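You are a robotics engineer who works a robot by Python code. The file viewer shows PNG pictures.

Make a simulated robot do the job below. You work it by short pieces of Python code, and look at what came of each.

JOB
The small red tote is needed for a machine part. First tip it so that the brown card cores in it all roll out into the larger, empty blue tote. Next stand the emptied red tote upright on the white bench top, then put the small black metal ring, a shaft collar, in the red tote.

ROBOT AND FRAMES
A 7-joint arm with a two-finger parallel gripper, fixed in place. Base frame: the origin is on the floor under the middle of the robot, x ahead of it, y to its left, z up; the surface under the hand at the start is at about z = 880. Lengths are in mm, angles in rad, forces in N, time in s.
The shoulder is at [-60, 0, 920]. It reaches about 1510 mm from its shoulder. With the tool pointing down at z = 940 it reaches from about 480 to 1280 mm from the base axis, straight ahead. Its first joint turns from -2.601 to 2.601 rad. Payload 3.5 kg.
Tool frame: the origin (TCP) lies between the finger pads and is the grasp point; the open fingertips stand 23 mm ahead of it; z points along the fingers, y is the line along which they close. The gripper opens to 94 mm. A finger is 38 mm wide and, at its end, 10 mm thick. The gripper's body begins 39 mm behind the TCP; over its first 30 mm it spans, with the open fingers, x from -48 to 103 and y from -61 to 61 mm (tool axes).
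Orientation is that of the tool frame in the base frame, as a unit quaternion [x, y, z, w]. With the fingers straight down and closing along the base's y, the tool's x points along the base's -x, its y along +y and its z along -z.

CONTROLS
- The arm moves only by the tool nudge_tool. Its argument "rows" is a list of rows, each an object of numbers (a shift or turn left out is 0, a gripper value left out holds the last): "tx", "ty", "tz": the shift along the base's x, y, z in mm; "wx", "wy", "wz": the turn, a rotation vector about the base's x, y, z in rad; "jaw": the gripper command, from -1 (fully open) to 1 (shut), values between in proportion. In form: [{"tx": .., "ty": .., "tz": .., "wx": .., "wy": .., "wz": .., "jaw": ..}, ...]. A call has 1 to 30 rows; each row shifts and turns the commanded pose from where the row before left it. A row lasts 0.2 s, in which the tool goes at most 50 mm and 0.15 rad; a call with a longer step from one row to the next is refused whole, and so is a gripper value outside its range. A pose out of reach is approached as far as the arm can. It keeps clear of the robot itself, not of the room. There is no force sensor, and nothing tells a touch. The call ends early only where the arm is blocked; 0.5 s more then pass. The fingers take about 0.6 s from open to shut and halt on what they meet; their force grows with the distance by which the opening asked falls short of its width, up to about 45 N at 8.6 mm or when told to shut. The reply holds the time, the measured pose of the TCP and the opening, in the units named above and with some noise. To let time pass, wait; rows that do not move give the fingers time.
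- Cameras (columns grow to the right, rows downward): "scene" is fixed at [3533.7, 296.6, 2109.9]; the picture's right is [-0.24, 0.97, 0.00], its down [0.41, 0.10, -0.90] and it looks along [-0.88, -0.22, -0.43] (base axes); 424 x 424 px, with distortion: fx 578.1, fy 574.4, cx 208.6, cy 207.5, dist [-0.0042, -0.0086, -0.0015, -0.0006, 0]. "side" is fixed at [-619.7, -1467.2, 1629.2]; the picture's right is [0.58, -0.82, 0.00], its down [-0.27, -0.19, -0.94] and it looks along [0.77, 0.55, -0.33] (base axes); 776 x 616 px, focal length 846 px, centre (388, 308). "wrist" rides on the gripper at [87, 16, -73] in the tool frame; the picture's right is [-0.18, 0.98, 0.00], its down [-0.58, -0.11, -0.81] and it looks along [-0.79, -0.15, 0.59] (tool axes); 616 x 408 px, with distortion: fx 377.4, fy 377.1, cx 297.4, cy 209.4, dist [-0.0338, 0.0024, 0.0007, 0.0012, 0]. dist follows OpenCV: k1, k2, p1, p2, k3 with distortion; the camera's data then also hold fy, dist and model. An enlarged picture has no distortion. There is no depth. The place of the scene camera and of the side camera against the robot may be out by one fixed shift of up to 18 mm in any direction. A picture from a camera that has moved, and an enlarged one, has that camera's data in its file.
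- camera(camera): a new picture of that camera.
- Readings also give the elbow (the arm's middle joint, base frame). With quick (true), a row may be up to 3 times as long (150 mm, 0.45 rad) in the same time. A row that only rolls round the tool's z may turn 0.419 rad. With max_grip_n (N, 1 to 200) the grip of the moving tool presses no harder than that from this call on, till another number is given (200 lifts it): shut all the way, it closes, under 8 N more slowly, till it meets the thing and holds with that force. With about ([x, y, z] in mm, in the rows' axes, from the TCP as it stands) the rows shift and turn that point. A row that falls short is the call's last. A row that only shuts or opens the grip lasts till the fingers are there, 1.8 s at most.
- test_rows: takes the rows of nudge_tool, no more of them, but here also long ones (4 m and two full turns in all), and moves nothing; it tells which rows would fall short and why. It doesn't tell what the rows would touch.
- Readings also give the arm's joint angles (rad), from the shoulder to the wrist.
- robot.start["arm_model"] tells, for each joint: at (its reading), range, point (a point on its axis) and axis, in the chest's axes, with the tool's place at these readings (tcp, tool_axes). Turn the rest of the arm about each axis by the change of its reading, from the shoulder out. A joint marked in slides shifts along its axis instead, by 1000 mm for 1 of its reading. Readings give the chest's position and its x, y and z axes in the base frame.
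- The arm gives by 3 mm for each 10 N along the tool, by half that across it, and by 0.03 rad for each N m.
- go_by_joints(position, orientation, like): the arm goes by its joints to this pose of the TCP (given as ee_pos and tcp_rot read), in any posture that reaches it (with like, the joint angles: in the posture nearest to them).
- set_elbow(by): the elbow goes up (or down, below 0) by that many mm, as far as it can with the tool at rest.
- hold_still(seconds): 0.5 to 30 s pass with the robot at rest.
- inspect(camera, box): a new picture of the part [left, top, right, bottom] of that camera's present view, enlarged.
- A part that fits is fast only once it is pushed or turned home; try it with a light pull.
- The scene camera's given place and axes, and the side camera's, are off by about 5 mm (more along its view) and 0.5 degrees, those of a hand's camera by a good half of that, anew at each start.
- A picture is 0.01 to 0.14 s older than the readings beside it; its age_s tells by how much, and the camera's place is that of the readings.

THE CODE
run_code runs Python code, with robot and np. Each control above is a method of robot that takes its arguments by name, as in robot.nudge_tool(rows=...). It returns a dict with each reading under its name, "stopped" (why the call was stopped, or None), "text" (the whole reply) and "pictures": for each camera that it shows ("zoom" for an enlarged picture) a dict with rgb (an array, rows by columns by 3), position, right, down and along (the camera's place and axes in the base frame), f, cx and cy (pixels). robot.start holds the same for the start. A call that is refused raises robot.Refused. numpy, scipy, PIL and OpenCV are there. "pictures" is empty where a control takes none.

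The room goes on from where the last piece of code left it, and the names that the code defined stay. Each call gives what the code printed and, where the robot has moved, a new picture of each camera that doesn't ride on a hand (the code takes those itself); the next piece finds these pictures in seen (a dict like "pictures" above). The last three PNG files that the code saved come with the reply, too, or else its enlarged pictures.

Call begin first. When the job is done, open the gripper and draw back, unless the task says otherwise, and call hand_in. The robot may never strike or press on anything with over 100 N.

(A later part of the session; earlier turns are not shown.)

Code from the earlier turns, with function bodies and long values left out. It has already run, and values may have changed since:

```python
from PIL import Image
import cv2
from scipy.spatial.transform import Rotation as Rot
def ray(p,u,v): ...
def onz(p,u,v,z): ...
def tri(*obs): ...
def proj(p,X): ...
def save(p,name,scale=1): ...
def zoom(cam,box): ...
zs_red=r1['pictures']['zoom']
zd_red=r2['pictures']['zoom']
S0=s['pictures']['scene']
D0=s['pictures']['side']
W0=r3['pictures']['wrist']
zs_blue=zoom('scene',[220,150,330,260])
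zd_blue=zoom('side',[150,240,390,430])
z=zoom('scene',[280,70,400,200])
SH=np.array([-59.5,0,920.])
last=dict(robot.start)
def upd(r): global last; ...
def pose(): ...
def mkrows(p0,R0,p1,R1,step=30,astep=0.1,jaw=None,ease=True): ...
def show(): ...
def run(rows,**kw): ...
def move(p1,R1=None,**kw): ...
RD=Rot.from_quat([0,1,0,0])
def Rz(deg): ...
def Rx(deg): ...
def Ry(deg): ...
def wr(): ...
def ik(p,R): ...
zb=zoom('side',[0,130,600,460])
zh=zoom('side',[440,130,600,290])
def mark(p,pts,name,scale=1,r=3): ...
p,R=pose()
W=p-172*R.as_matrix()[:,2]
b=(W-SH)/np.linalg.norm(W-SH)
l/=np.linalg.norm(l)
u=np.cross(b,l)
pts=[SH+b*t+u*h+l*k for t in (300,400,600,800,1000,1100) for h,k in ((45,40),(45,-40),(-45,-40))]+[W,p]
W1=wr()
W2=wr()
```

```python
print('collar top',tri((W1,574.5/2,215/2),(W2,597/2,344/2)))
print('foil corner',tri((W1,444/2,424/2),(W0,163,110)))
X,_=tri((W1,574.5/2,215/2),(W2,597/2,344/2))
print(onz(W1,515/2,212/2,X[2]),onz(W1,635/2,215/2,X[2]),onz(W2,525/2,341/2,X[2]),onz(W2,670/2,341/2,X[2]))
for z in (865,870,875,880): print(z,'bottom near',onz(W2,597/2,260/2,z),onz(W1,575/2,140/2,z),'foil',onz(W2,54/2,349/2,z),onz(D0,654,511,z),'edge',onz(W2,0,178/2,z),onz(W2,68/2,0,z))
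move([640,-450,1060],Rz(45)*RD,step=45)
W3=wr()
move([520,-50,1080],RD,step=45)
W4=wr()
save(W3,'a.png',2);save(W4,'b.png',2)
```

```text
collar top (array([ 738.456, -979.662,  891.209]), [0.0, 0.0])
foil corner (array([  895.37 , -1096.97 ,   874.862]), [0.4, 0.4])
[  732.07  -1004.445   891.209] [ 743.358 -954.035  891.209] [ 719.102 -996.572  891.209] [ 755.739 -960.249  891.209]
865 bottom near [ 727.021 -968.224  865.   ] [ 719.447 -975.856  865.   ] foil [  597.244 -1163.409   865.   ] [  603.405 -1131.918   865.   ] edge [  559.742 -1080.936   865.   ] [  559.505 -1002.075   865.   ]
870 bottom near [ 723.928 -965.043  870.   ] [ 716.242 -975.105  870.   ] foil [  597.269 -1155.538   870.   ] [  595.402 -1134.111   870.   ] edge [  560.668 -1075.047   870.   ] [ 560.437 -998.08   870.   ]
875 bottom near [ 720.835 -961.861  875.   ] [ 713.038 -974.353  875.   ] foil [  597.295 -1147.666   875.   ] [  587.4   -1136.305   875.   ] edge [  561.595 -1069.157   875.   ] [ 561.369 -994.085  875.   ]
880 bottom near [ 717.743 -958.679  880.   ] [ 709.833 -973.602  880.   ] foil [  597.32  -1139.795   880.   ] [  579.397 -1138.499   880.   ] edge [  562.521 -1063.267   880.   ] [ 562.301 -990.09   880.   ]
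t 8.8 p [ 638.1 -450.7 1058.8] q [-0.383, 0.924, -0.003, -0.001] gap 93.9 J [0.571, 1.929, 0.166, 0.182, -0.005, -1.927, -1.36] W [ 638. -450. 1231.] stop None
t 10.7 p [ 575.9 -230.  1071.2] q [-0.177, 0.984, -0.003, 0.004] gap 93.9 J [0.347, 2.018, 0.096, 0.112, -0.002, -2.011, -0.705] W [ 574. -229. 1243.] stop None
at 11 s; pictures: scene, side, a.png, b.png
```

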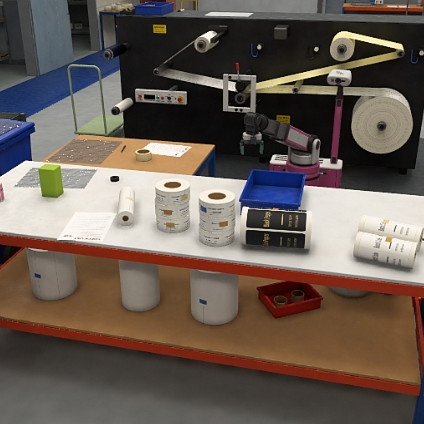

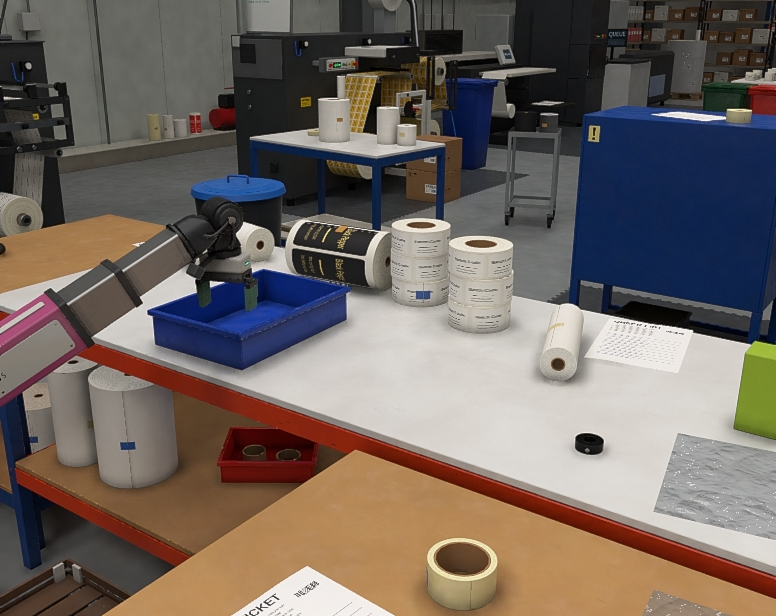

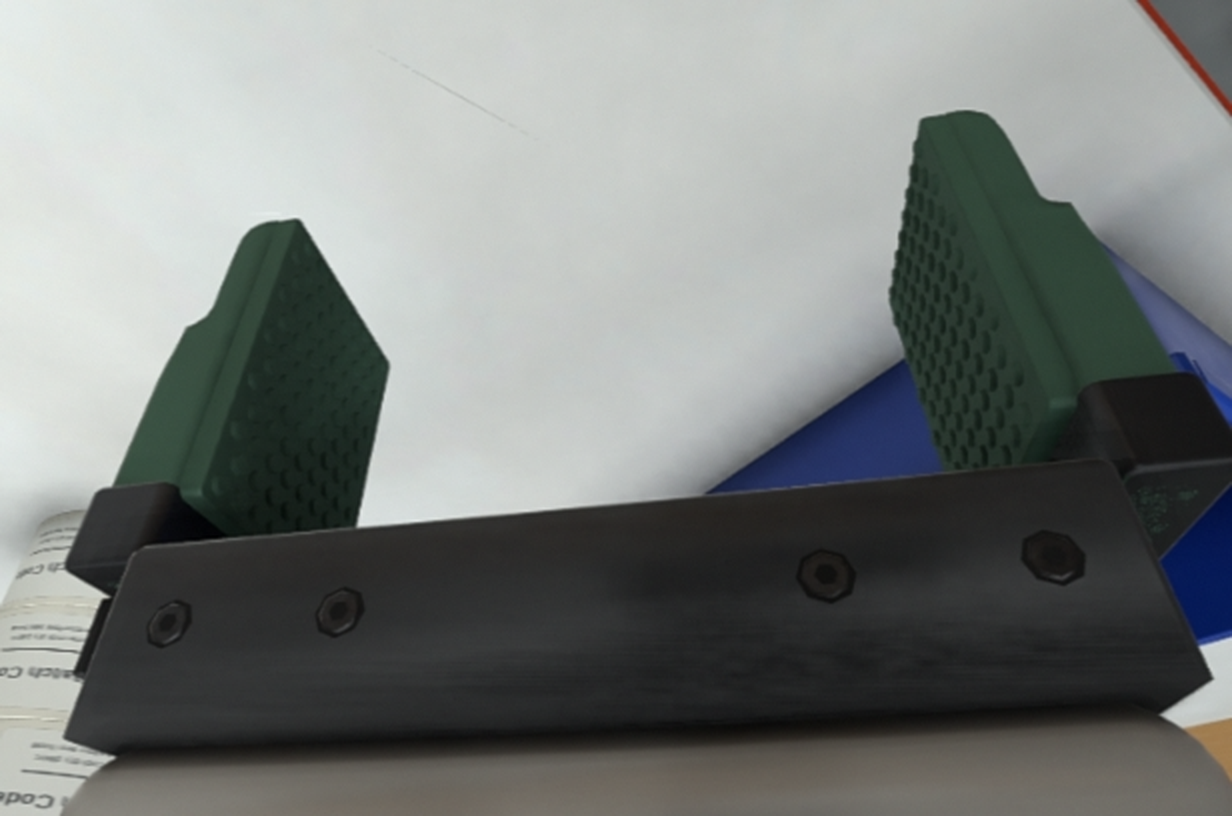

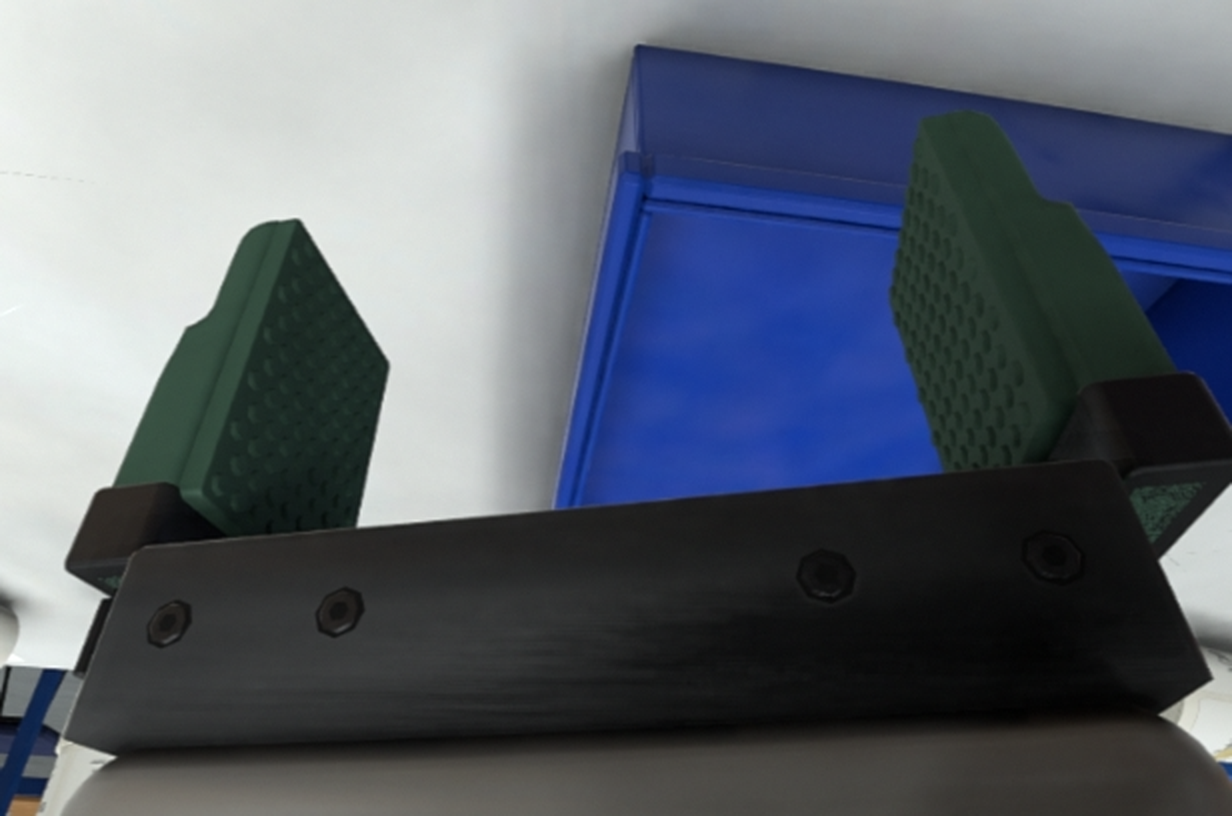

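```python
print(last['text'])
print('blue corner bottom',onz(W4,638/2,44/2,872),onz(W4,1232/2,130/2,872),'rim',onz(W4,622/2,172/2,962),onz(W4,556/2,508/2,962))
def move(p1,R1=None,test=True,grip=None,**kw):
    p0,R0=pose()
    if R1 is None:R1=R0
    rows=mkrows(p0,R0,p1,R1,**kw)
    r=run(rows,**({} if grip is None else dict(max_grip_n=grip)))
    p,R=pose();e=np.linalg.norm(p-p1);a=(R*R1.inv()).magnitude()
    if e>6 or a>0.03:
        print(r['text']);raise RuntimeError('short %.1f %.3f'%(e,a))
    return r
p0,R0=pose()
print(robot.test_rows(rows=mkrows(p0,R0,[430,-380,1000],Rz(90)*RD))['text'])
move([520,-350,1040],Rz(50)*RD,step=45)
move([420,-400,990],Rz(100)*RD,step=45)
W5=wr();save(W5,'a.png',2)
```

```text
t: 10.7
ee_pos: [575.9, -230.0, 1071.2]
tcp_rot: [-0.177, 0.984, -0.003, 0.004]
finger_gap: 93.9
joint angles: [0.347, 2.018, 0.096, 0.112, -0.002, -2.011, -0.705]
elbow: [489.0, -200.1, 1201.5]
out of reach, approached as far as the arm can: row 7 (row 7: the arm would meet the robot's body; short by 20.0 mm and 0.035 rad)
joints allow a turn about the tool's z of: [0.0, -2.269]
chest position: [-60.7, -0.5, 919.7]
chest axes: [[1.0, 0.0, 0.0003], [0.0, 1.0, 0.0002], [-0.0003, -0.0002, 1.0]]
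blue corner bottom [ 624.25  -207.273  872.   ] [613.829  37.74  872.   ] rim [ 616.248 -216.379  962.   ] [ 812.088 -209.486  962.   ]
every row is in reach
t 12.6 p [ 519.8 -349.7 1038.5] q [-0.423, 0.906, 0.001, 0.002] gap 93.9 J [0.541, 1.977, 0.091, 0.106, 0.003, -1.977, -1.412] W [ 519. -350. 1210.] stop None
t 15.2 p [ 418.1 -398.8  992.5] q [0.765, -0.644, 0.002, 0.0] gap 93.9 J [0.695, 1.948, 0.058, 0.072, 0.0, -1.943, -2.438] W [ 418. -398. 1164.] stop None
at 15 s; pictures: scene, side, a.png
```

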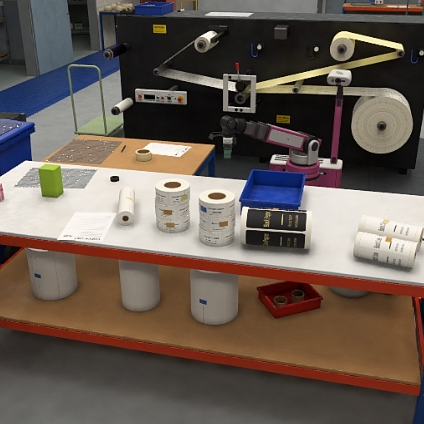

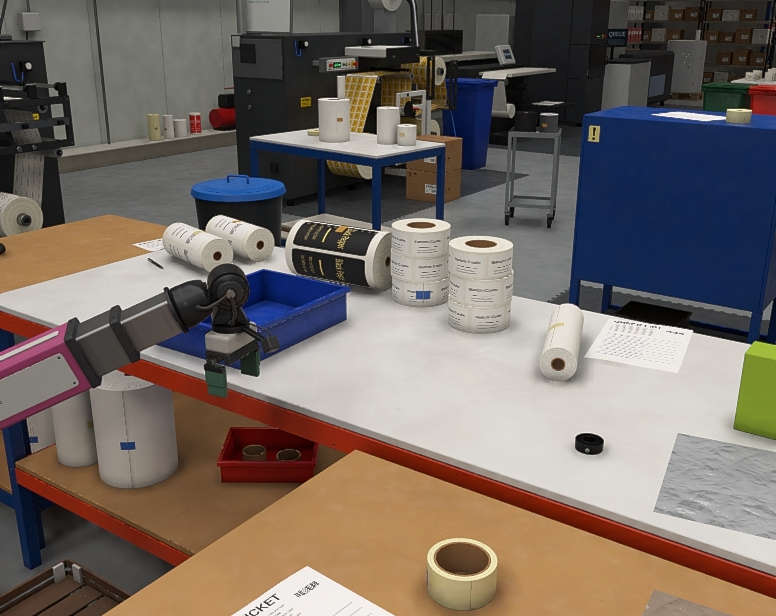

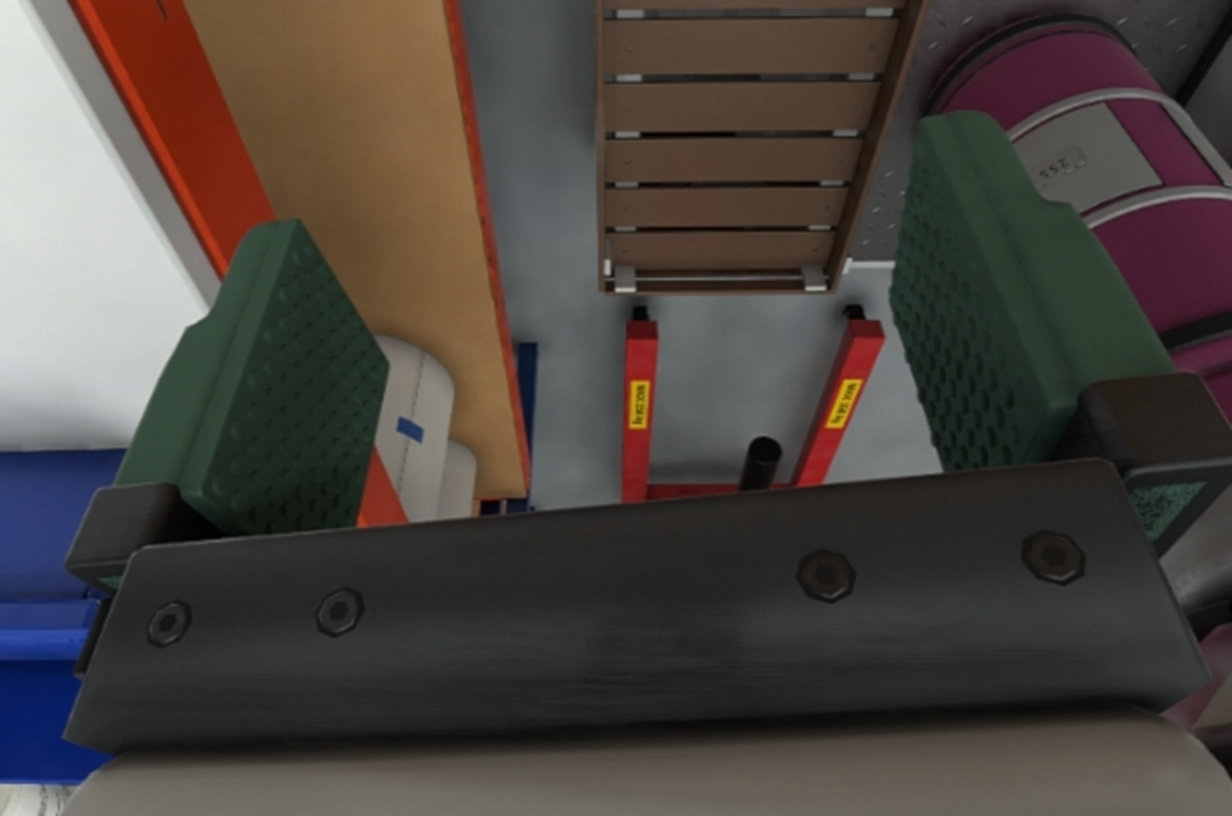

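```python
def onx(p,u,v,x):
    o,d=ray(p,u,v);return o+d*(x-o[0])/d[0]
print('top edge',onz(W5,45/2,0,872),onz(W5,208/2,305/2,872))
for x in (555,560):
    print(x,'beam top',onx(W5,72/2,0,x),onx(W5,220/2,278/2,x),'beam bottom',onx(W5,183/2,0,x),onx(W5,275/2,218/2,x))
    print('shelf edge',onx(W5,443/2,0,x),onx(W5,522/2,497/2,x))
    print('side',onx(zd_red,0,50,x),onx(zd_red,776,328,x),onx(zd_red,205,0,x),onx(zd_red,776,190,x))
print('crate',onz(W5,600/2,293/2,150),onz(W5,835/2,290/2,150))
print(ik([420,-300,700],RD),ik([420,-300,800],RD),ik([480,-200,600],RD))
move([420,-330,950],Rz(30)*RD,step=45,astep=0.14)
move([430,-300,680],Rz(30)*RD,step=45)
W6=wr();save(W6,'a.png',2)
```

```text
top edge [ 558.857 -402.798  872.   ] [ 562.271 -293.912  872.   ]
555 beam top [ 555.    -400.545  867.422] [ 555.    -303.479  868.107] beam bottom [ 555.    -375.884  813.491] [ 555.    -286.971  814.097]
shelf edge [ 555.    -187.094  396.146] [555.    596.568 428.124]
side [555.    -81.861 802.824] [ 555.    -543.436  802.95 ] [ 555.    -222.013  865.429] [ 555.    -544.615  866.182]
560 beam top [ 560.    -397.406  860.168] [ 560.    -296.816  860.878] beam bottom [ 560.    -371.849  804.279] [ 560.    -279.708  804.907]
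shelf edge [ 560.    -176.204  371.78 ] [560.    635.914 404.919]
side [560.    -75.964 799.306] [ 560.    -539.504  799.433] [ 560.    -216.713  862.178] [ 560.    -540.688  862.934]
crate [423.977 401.247 150.   ] [ 33.113 396.974 150.   ]
{'W': array([ 420., -300.,  872.]), 'L': 568, 'elev': np.float64(-4.9), 'yaw': np.float64(-32.0), 'j6': np.float64(85.1)} {'W': array([ 420., -300.,  972.]), 'L': 568, 'elev': np.float64(5.3), 'yaw': np.float64(-32.0), 'j6': np.float64(95.3)} {'W': array([ 480., -200.,  772.]), 'L': 594, 'elev': np.float64(-14.4), 'yaw': np.float64(-20.3), 'j6': np.float64(75.6)}
t 17.8 p [ 420.4 -329.8  950.3] q [-0.258, 0.966, 0.002, -0.001] gap 93.9 J [0.6, 1.904, 0.031, 0.045, -0.002, -1.908, -1.122] W [ 421. -330. 1122.] stop None
t 20.1 p [ 429.3 -301.   679.2] q [-0.259, 0.966, 0.001, -0.001] gap 93.9 J [0.55, 1.454, 0.014, 0.026, 0.0, -1.457, -1.075] W [ 430. -301.  851.] stop None
at 20 s; pictures: scene, side, a.png
```

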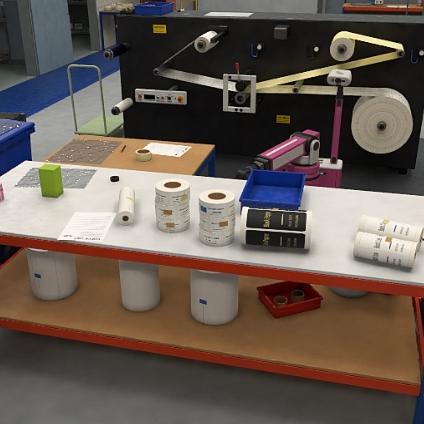

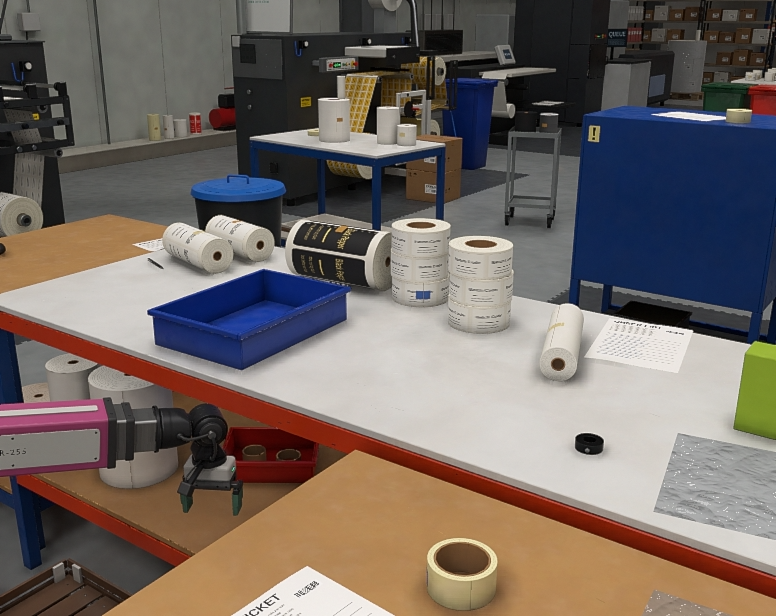

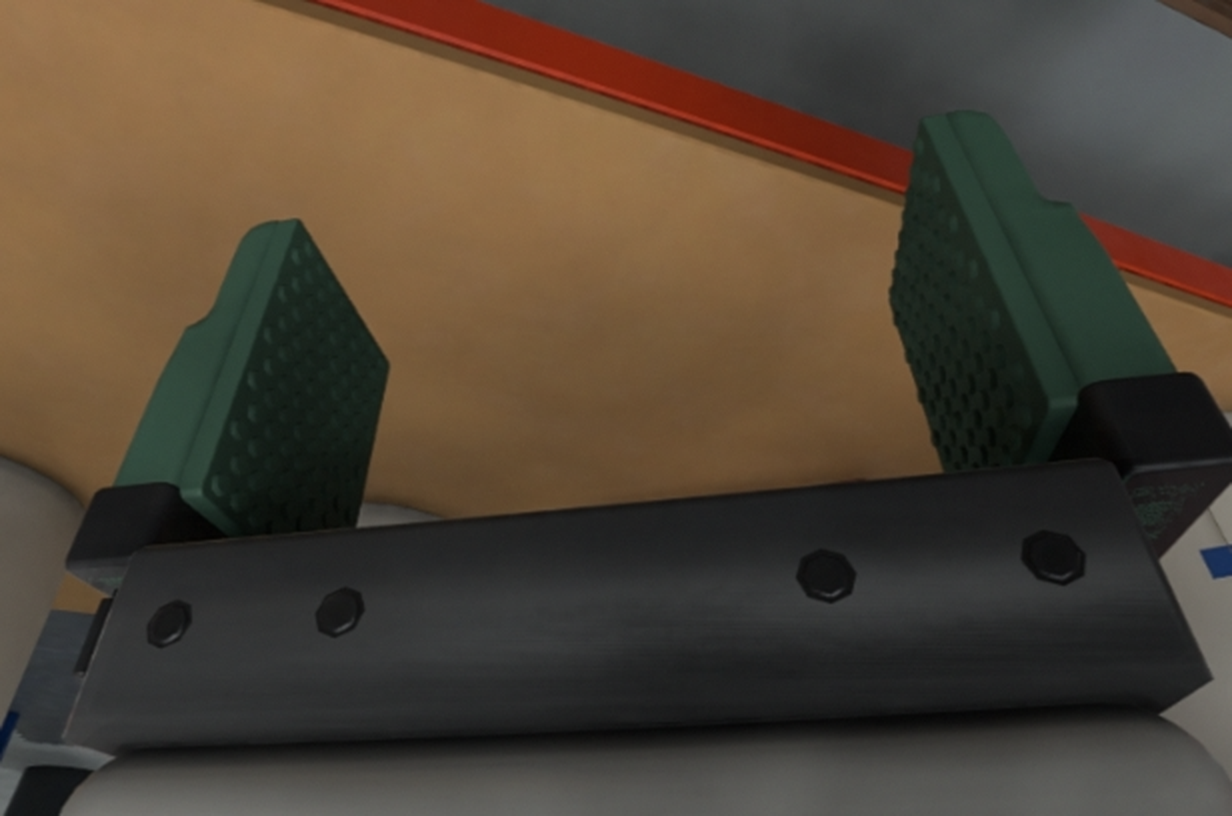

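```python
def byW(W,R): return np.array(W,float)+172*R.as_matrix()[:,2]
R=Rz(35)*Ry(-25)*RD
print(R.as_matrix(),byW([440,-270,760],R))
move(byW([440,-270,760],R),R,step=40)
W7=wr();save(W7,'a.png',2)
R=Rz(10)*Ry(-25)*RD
move(byW([490,-60,700],R),R,step=40)
W8=wr();save(W8,'b.png',2)
```

```text
[[-0.742 -0.574  0.346]
 [-0.52   0.819  0.242]
 [-0.423  0.    -0.906]] [ 499.544 -228.307  604.115]
t 21.9 p [ 502.2 -226.6  602.4] q [-0.294, 0.931, 0.06, 0.207] gap 93.9 J [0.49, 1.297, 0.019, 0.031, 0.426, -1.117, -1.255] W [ 442. -267.  758.] stop None
t 24.5 p [557.6 -48.8 544.5] q [-0.083, 0.973, 0.021, 0.216] gap 93.9 J [0.112, 1.194, 0.021, 0.031, 0.176, -0.78, -0.384] W [486. -62. 700.] stop None
at 24 s; pictures: scene, side, a.png, b.png
```

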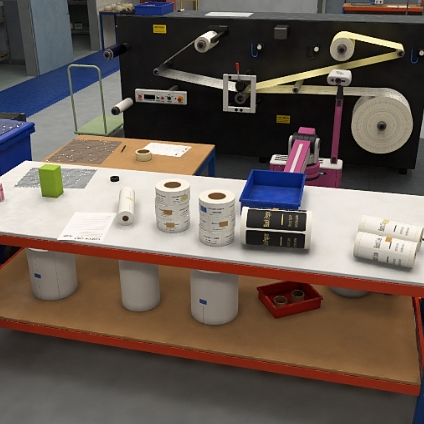

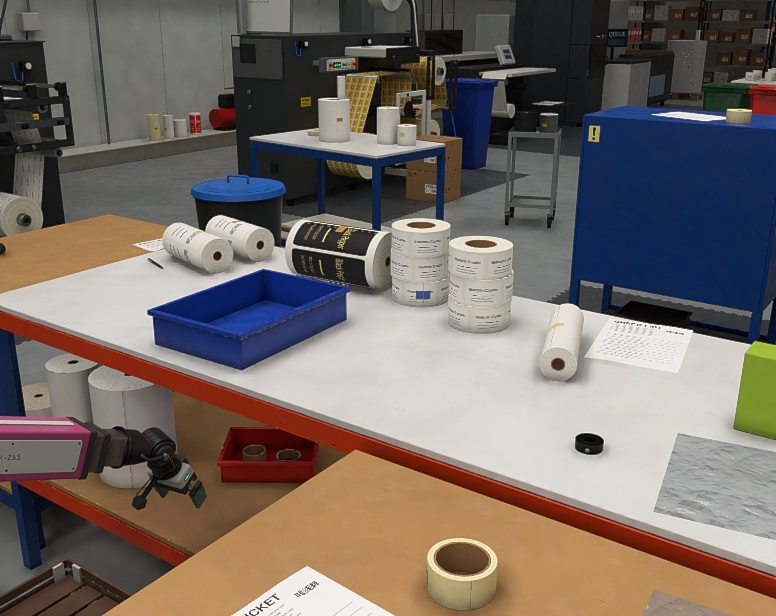

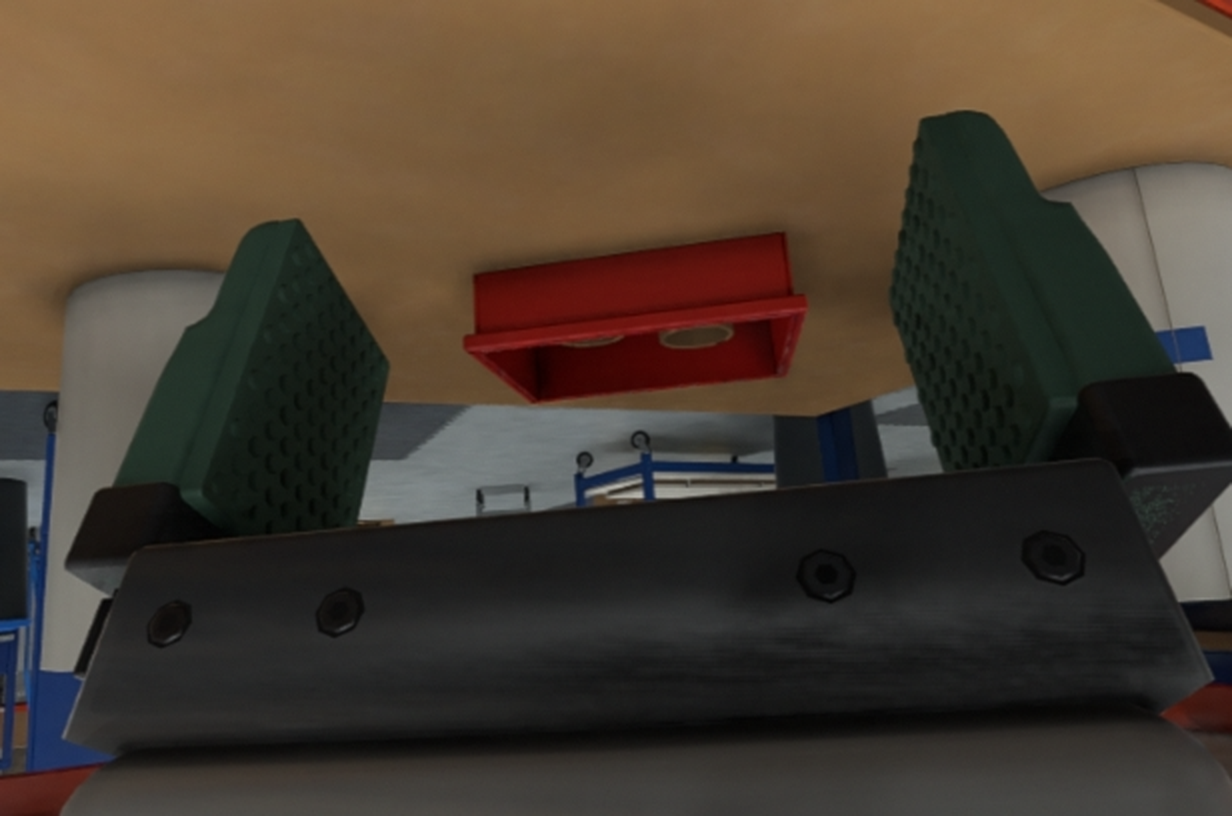

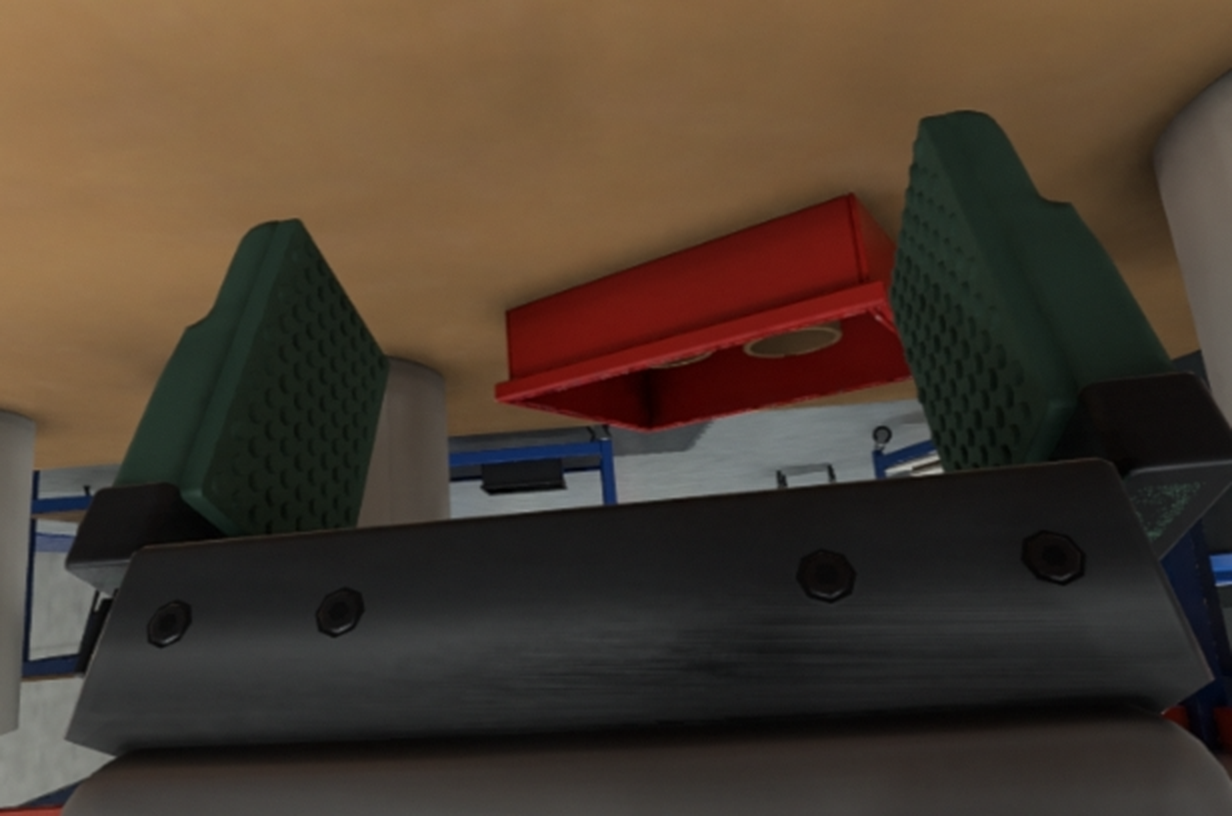

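```python
def T2(*o): return tri(*[(p,u/2,v/2) for p,u,v in o])
print('A bottom',T2((W7,785,232),(W8,852,194)))
print('B bottom',T2((W7,474,275),(W8,506,311)))
print('A rim',T2((W7,806,307),(W8,884,298)))
print('B rim',T2((W7,465,349),(W8,497,399)))
print('C rim',T2((W7,533,403),(W8,645,431)))
for z in (365,372): print('roll',[onz(W7,u/2,v/2,z) for u,v in [(1045,190),(1135,168),(1200,162)]],[onz(W8,u/2,v/2,z) for u,v in [(1157,150),(1190,100),(1230,70)]])
print([onz(D0,u/2,v/2,368) for u,v in [(200,945),(265,977),(320,968),(356,930)]])
print('rollR',[onz(W7,u/2,v/2,368) for u,v in [(68,297),(150,270),(220,273)]],onz(W8,440/2,372/2,368))
z=zoom('wrist',[230,80,470,230]);save(z,'a.png',2)
```

```text
A bottom (array([832.733, 111.884, 378.127]), [0.3, 0.3])
B bottom (array([983.782, -98.161, 377.079]), [0.5, 0.5])
A rim (array([825.234, 116.311, 443.349]), [0.3, 0.3])
B rim (array([ 982.246, -108.566,  444.247]), [0.3, 0.3])
C rim (array([1140.72 ,   10.634,  448.257]), [0.7, 0.7])
roll [array([726.669, 284.385, 365.   ]), array([678.505, 320.146, 365.   ]), array([654.139, 361.129, 365.   ])] [array([829.335, 291.718, 365.   ]), array([780.076, 272.24 , 365.   ]), array([756.183, 273.496, 365.   ])]
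roll [array([718.179, 269.695, 372.   ]), array([671.275, 304.52 , 372.   ]), array([647.546, 344.431, 372.   ])] [array([816.515, 280.207, 372.   ]), array([768.909, 261.383, 372.   ]), array([745.818, 262.597, 372.   ])]
[array([666.844, 470.249, 368.   ]), array([664.219, 321.788, 368.   ]), array([725.039, 277.586, 368.   ]), array([827.505, 318.239, 368.   ])]
rollR [array([1143.782, -417.779,  368.   ]), array([1064.101, -347.46 ,  368.   ]), array([1056.766, -295.268,  368.   ])] [1163.831 -182.437  368.   ]
at 24 s; pictures: a.png
```

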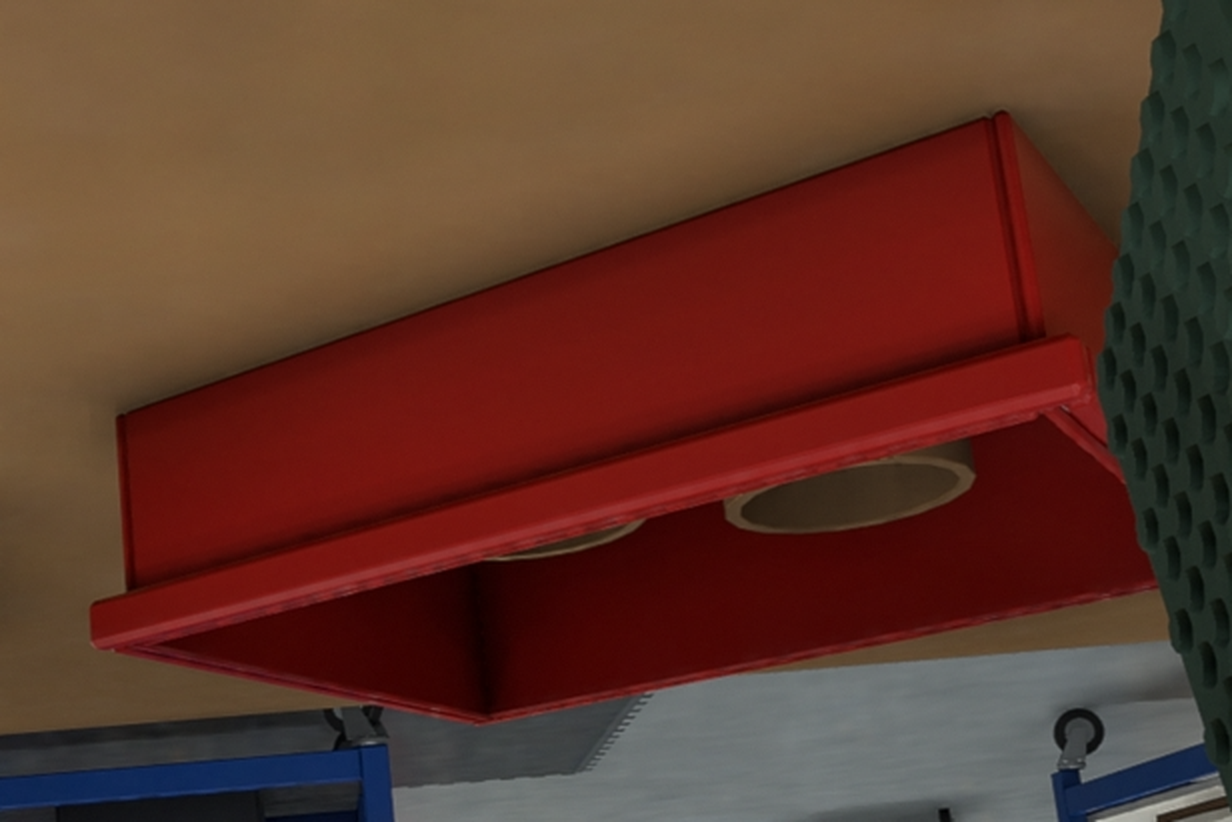

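```python
def boxd(P,lo,hi):
    d=np.maximum(np.maximum(np.array(lo)-P,P-np.array(hi)),0);return np.linalg.norm(d,axis=-1)
BENCH=([555,-1600,802],[1470,720,874]);BLUE=([606,-218,872],[1030,84,964]);BROWN=([-100,-1600,780],[490,-600,880])
def armpts(p,R):
    M=R.as_matrix();W=np.array(p)-172*M[:,2];d=W-SH;L=np.linalg.norm(d);b=d/L
    l=np.cross([0,0,1],b);l/=np.linalg.norm(l);u=np.cross(b,l)
    P=[]
    for t in np.arange(300,L-110,10):
        h,k=(54,44) if t<420 else (46,37)
        for a in (-1,1):
            for c in (-1,0,1): P.append(SH+b*t+u*h*a+l*k*c)
        for c in (-1,1):P.append(SH+b*t+l*k*c)
    sph=np.array([[i,j,k] for i in(-1,0,1) for j in(-1,0,1) for k in(-1,0,1) if (i,j,k)!=(0,0,0)],float);sph/=np.linalg.norm(sph,axis=1)[:,None]
    P+=list(W+sph*58)+list(W-b*60+sph*48)+list(W-b*100+sph*48)
    H=[[x,y,z] for x in(-48,0,48) for y in(-62,0,62) for z in(-39,-70,-110)]+[[x,y,z] for x in(70,120) for y in(-8,40) for z in(-52,-105)]+[[x,y,23] for x in(-19,19) for y in(-57,57)]
    P+=list(np.array(p)+np.array(H)@M.T)
    return np.array(P)
def clear(p,R,extra=None):
    P=armpts(p,R);o=dict(bench=boxd(P,*BENCH).min(),blue=boxd(P,*BLUE).min(),brown=boxd(P,*BROWN).min())
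    if extra is not None:
        Q=np.array(p)+extra@R.as_matrix().T
        o.update(t_bench=boxd(Q,*BENCH).min(),t_blue=boxd(Q,*BLUE).min(),t_brown=boxd(Q,*BROWN).min(),t_rollL=(np.linalg.norm(Q[:,:2]-[760,375],axis=1)-122+1e3*(Q[:,2]>720)).min(),t_col=(np.linalg.norm(Q[:,:2]-[-60,0],axis=1)-150).min(),t_minz=Q[:,2].min())
    return o
def pathclear(wps,extra=None):
    for (p0,R0),(p1,R1) in zip(wps[:-1],wps[1:]):
        dw=(R1*R0.inv()).as_rotvec();res=[];Ls=[];js=[]
        for a in np.linspace(0,1,15):
            p=np.array(p0)*(1-a)+np.array(p1)*a;R=Rot.from_rotvec(dw*a)*R0
            res.append(clear(p,R,extra));k=ik(p,R);Ls.append(k['L']);js.append(k['j6'])
        print(np.round(p1),{k:int(min(r[k] for r in res)) for k in res[0]},'L',min(Ls),max(Ls),'j6',min(js),max(js))
yaw=-55.1
nn=np.array([np.cos(np.radians(yaw+90)),np.sin(np.radians(yaw+90)),0]);M0=np.array([903.7,3.9,0])
def G(s,z,tilt): return M0+nn*s+[0,0,z],Rz(yaw)*Rx(tilt)*RD
print(G(0,0,30)[1].as_matrix())
pathclear([pose(),G(-100,480,30),G(5,470,30),G(5,422,0),G(5,445,0)])
move(*G(-100,480,30),jaw=-0.28,step=30)
W9=wr();save(W9,'a.png',2)
```

```text
[[-0.572  0.71   0.41 ]
 [ 0.82   0.495  0.286]
 [ 0.     0.5   -0.866]]
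[822. -53. 480.] {'bench': 49, 'blue': 132, 'brown': 483} L 591 867 j6 44.5 50.4
[908.   7. 470.] {'bench': 37, 'blue': 119, 'brown': 490} L 867 947 j6 49.4 50.2
[908.   7. 422.] {'bench': 34, 'blue': 117, 'brown': 536} L 947 1021 j6 49.4 71.4
[908.   7. 445.] {'bench': 25, 'blue': 107, 'brown': 557} L 1014 1021 j6 71.4 72.6
t 27.8 p [823.4 -53.8 481.7] q [0.443, 0.857, 0.232, 0.123] gap 60.0 J [0.126, 1.23, 0.159, 0.169, 0.456, -0.874, 0.595] W [ 752. -103.  630.] stop None
at 28 s; pictures: scene, side, a.png
```

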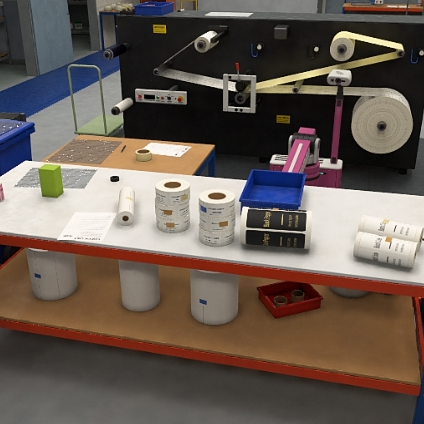

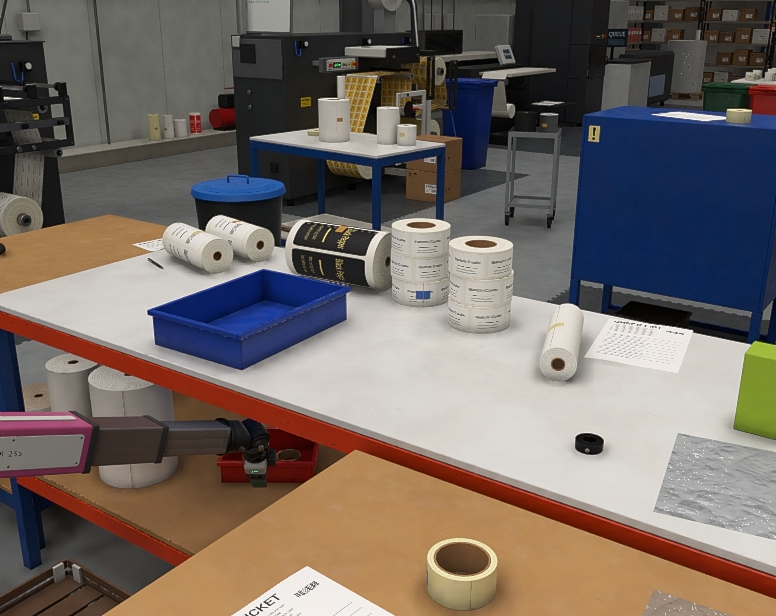

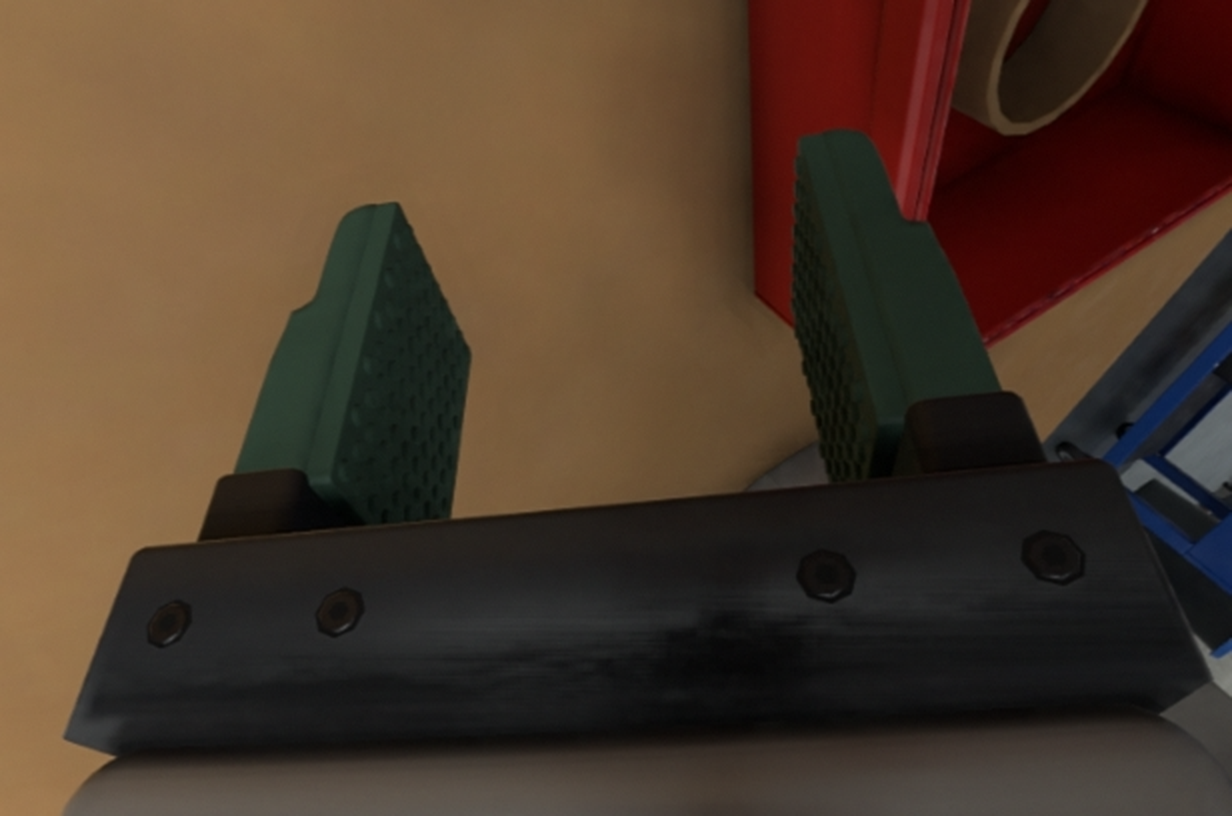

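```python
tt=np.array([nn[1],-nn[0],0])
def st(X): X=np.array(X)-M0; return np.array([X@nn,X@tt,X[2]]).round(1)
print('B bottom',T2((W7,474,275),(W8,506,311),(W9,756,293)))
print('rim inner',st(onz(W9,970/2,0,444)),st(onz(W9,927/2,218/2,444)),'bottom',st(onz(W9,749/2,0,376)),st(onz(W9,756/2,293/2,376)))
move(*G(-30,478,30),step=20)
W10=wr()
pts=[M0+tt*t+nn*s_+[0,0,z] for t in range(-135,140,15) for s_,z in ((0,444),(7,377))]
mark(W10,pts,'a.png',2)
mark(W9,pts,'b.png',2)
```

```text
B bottom (array([987.028, -98.27 , 376.905]), [1.2, 1.5, 2.2])
rim inner [ 17.3   0.3 444. ] [ 18.1  59.1 444. ] bottom [ 11.4  19.5 376. ] [ 12.4 136.1 376. ]
t 29.3 p [879.1 -13.3 478.2] q [0.448, 0.856, 0.227, 0.121] gap 60.0 J [0.072, 1.248, 0.183, 0.195, 0.417, -0.871, 0.681] W [808. -62. 627.] stop None
at 29 s; pictures: scene, side, a.png, b.png
```

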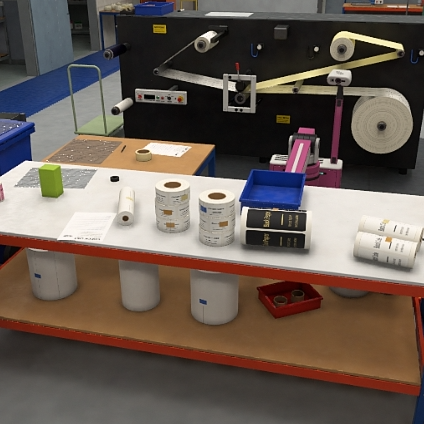

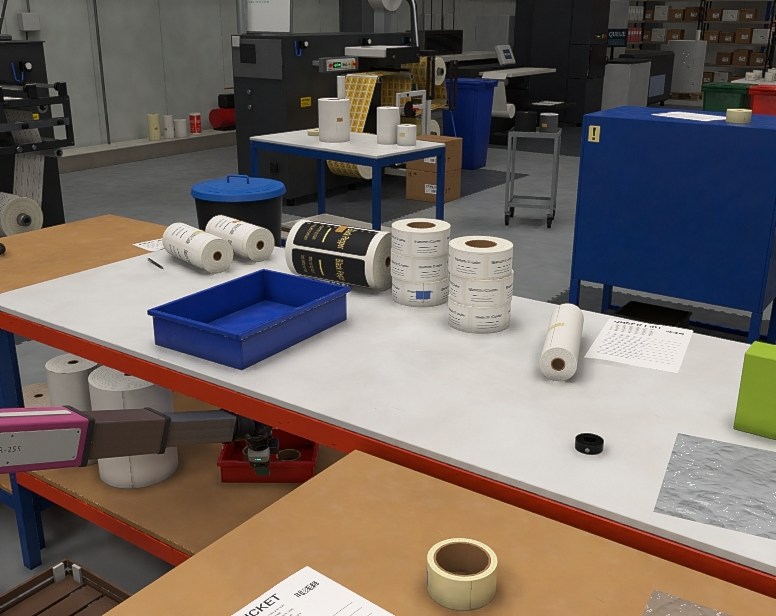

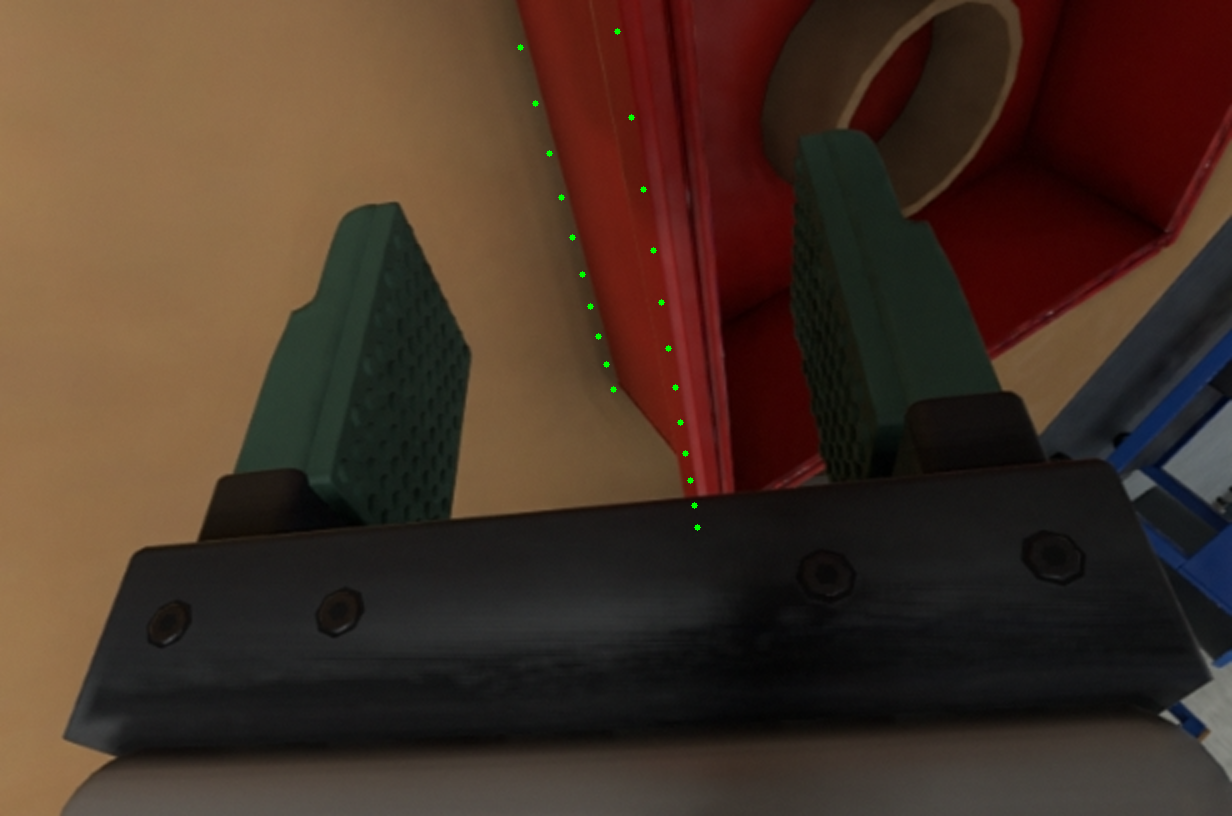

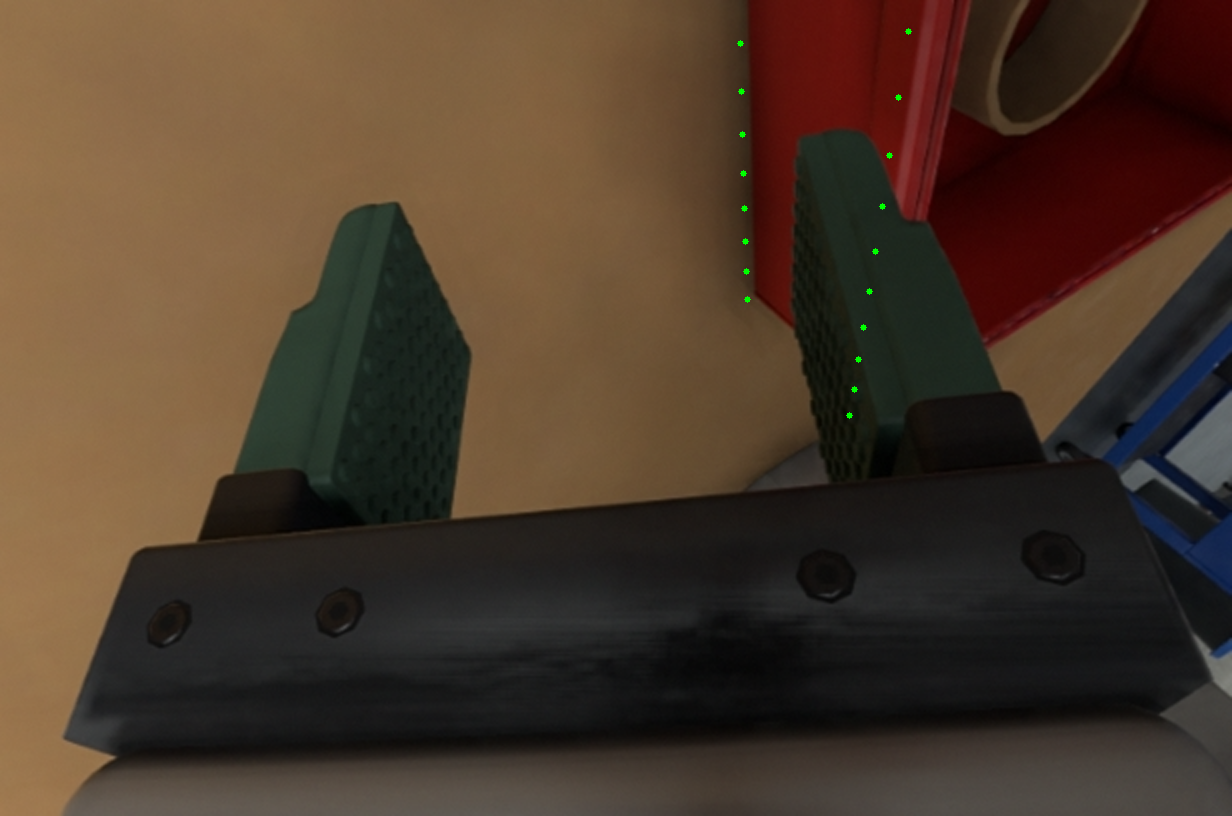

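```python
for z in (440,444,448,452):
    print(z,st(onz(W9,970/2,0,z)),st(onz(W9,927/2,218/2,z)),'|',st(onz(W10,690/2,0,z)),st(onz(W10,735/2,490/2,z)))
move(*G(0,472,30),step=15)
move(*G(7,450,15),step=12,astep=0.07)
W11=wr();save(W11,'a.png',2)
for z in (440,444,448,452): pass
```

```text
440 [ 22.4   3.5 440. ] [ 23.3  64.5 440. ] | [ 16.  -27.3 440. ] [ 17.9 134.5 440. ]
444 [ 17.3   0.3 444. ] [ 18.1  59.1 444. ] | [ 13.6 -29.5 444. ] [ 15.3 126.3 444. ]
448 [ 12.1  -2.9 448. ] [ 13.   53.7 448. ] | [ 11.1 -31.8 448. ] [ 12.8 118.1 448. ]
452 [  7.   -6.1 452. ] [  7.8  48.3 452. ] | [  8.6 -34.  452. ] [ 10.2 109.9 452. ]
t 30.6 p [904.8   5.7 471.6] q [0.447, 0.856, 0.23, 0.118] gap 60.0 J [0.051, 1.248, 0.197, 0.208, 0.417, -0.867, 0.702] W [835. -44. 621.] stop None
t 32.1 p [907.9   7.5 449. ] q [0.46, 0.879, 0.116, 0.059] gap 60.0 J [0.021, 1.255, 0.215, 0.225, 0.18, -1.052, 0.871] W [872. -18. 615.] stop None
at 32 s; pictures: scene, side, a.png
```

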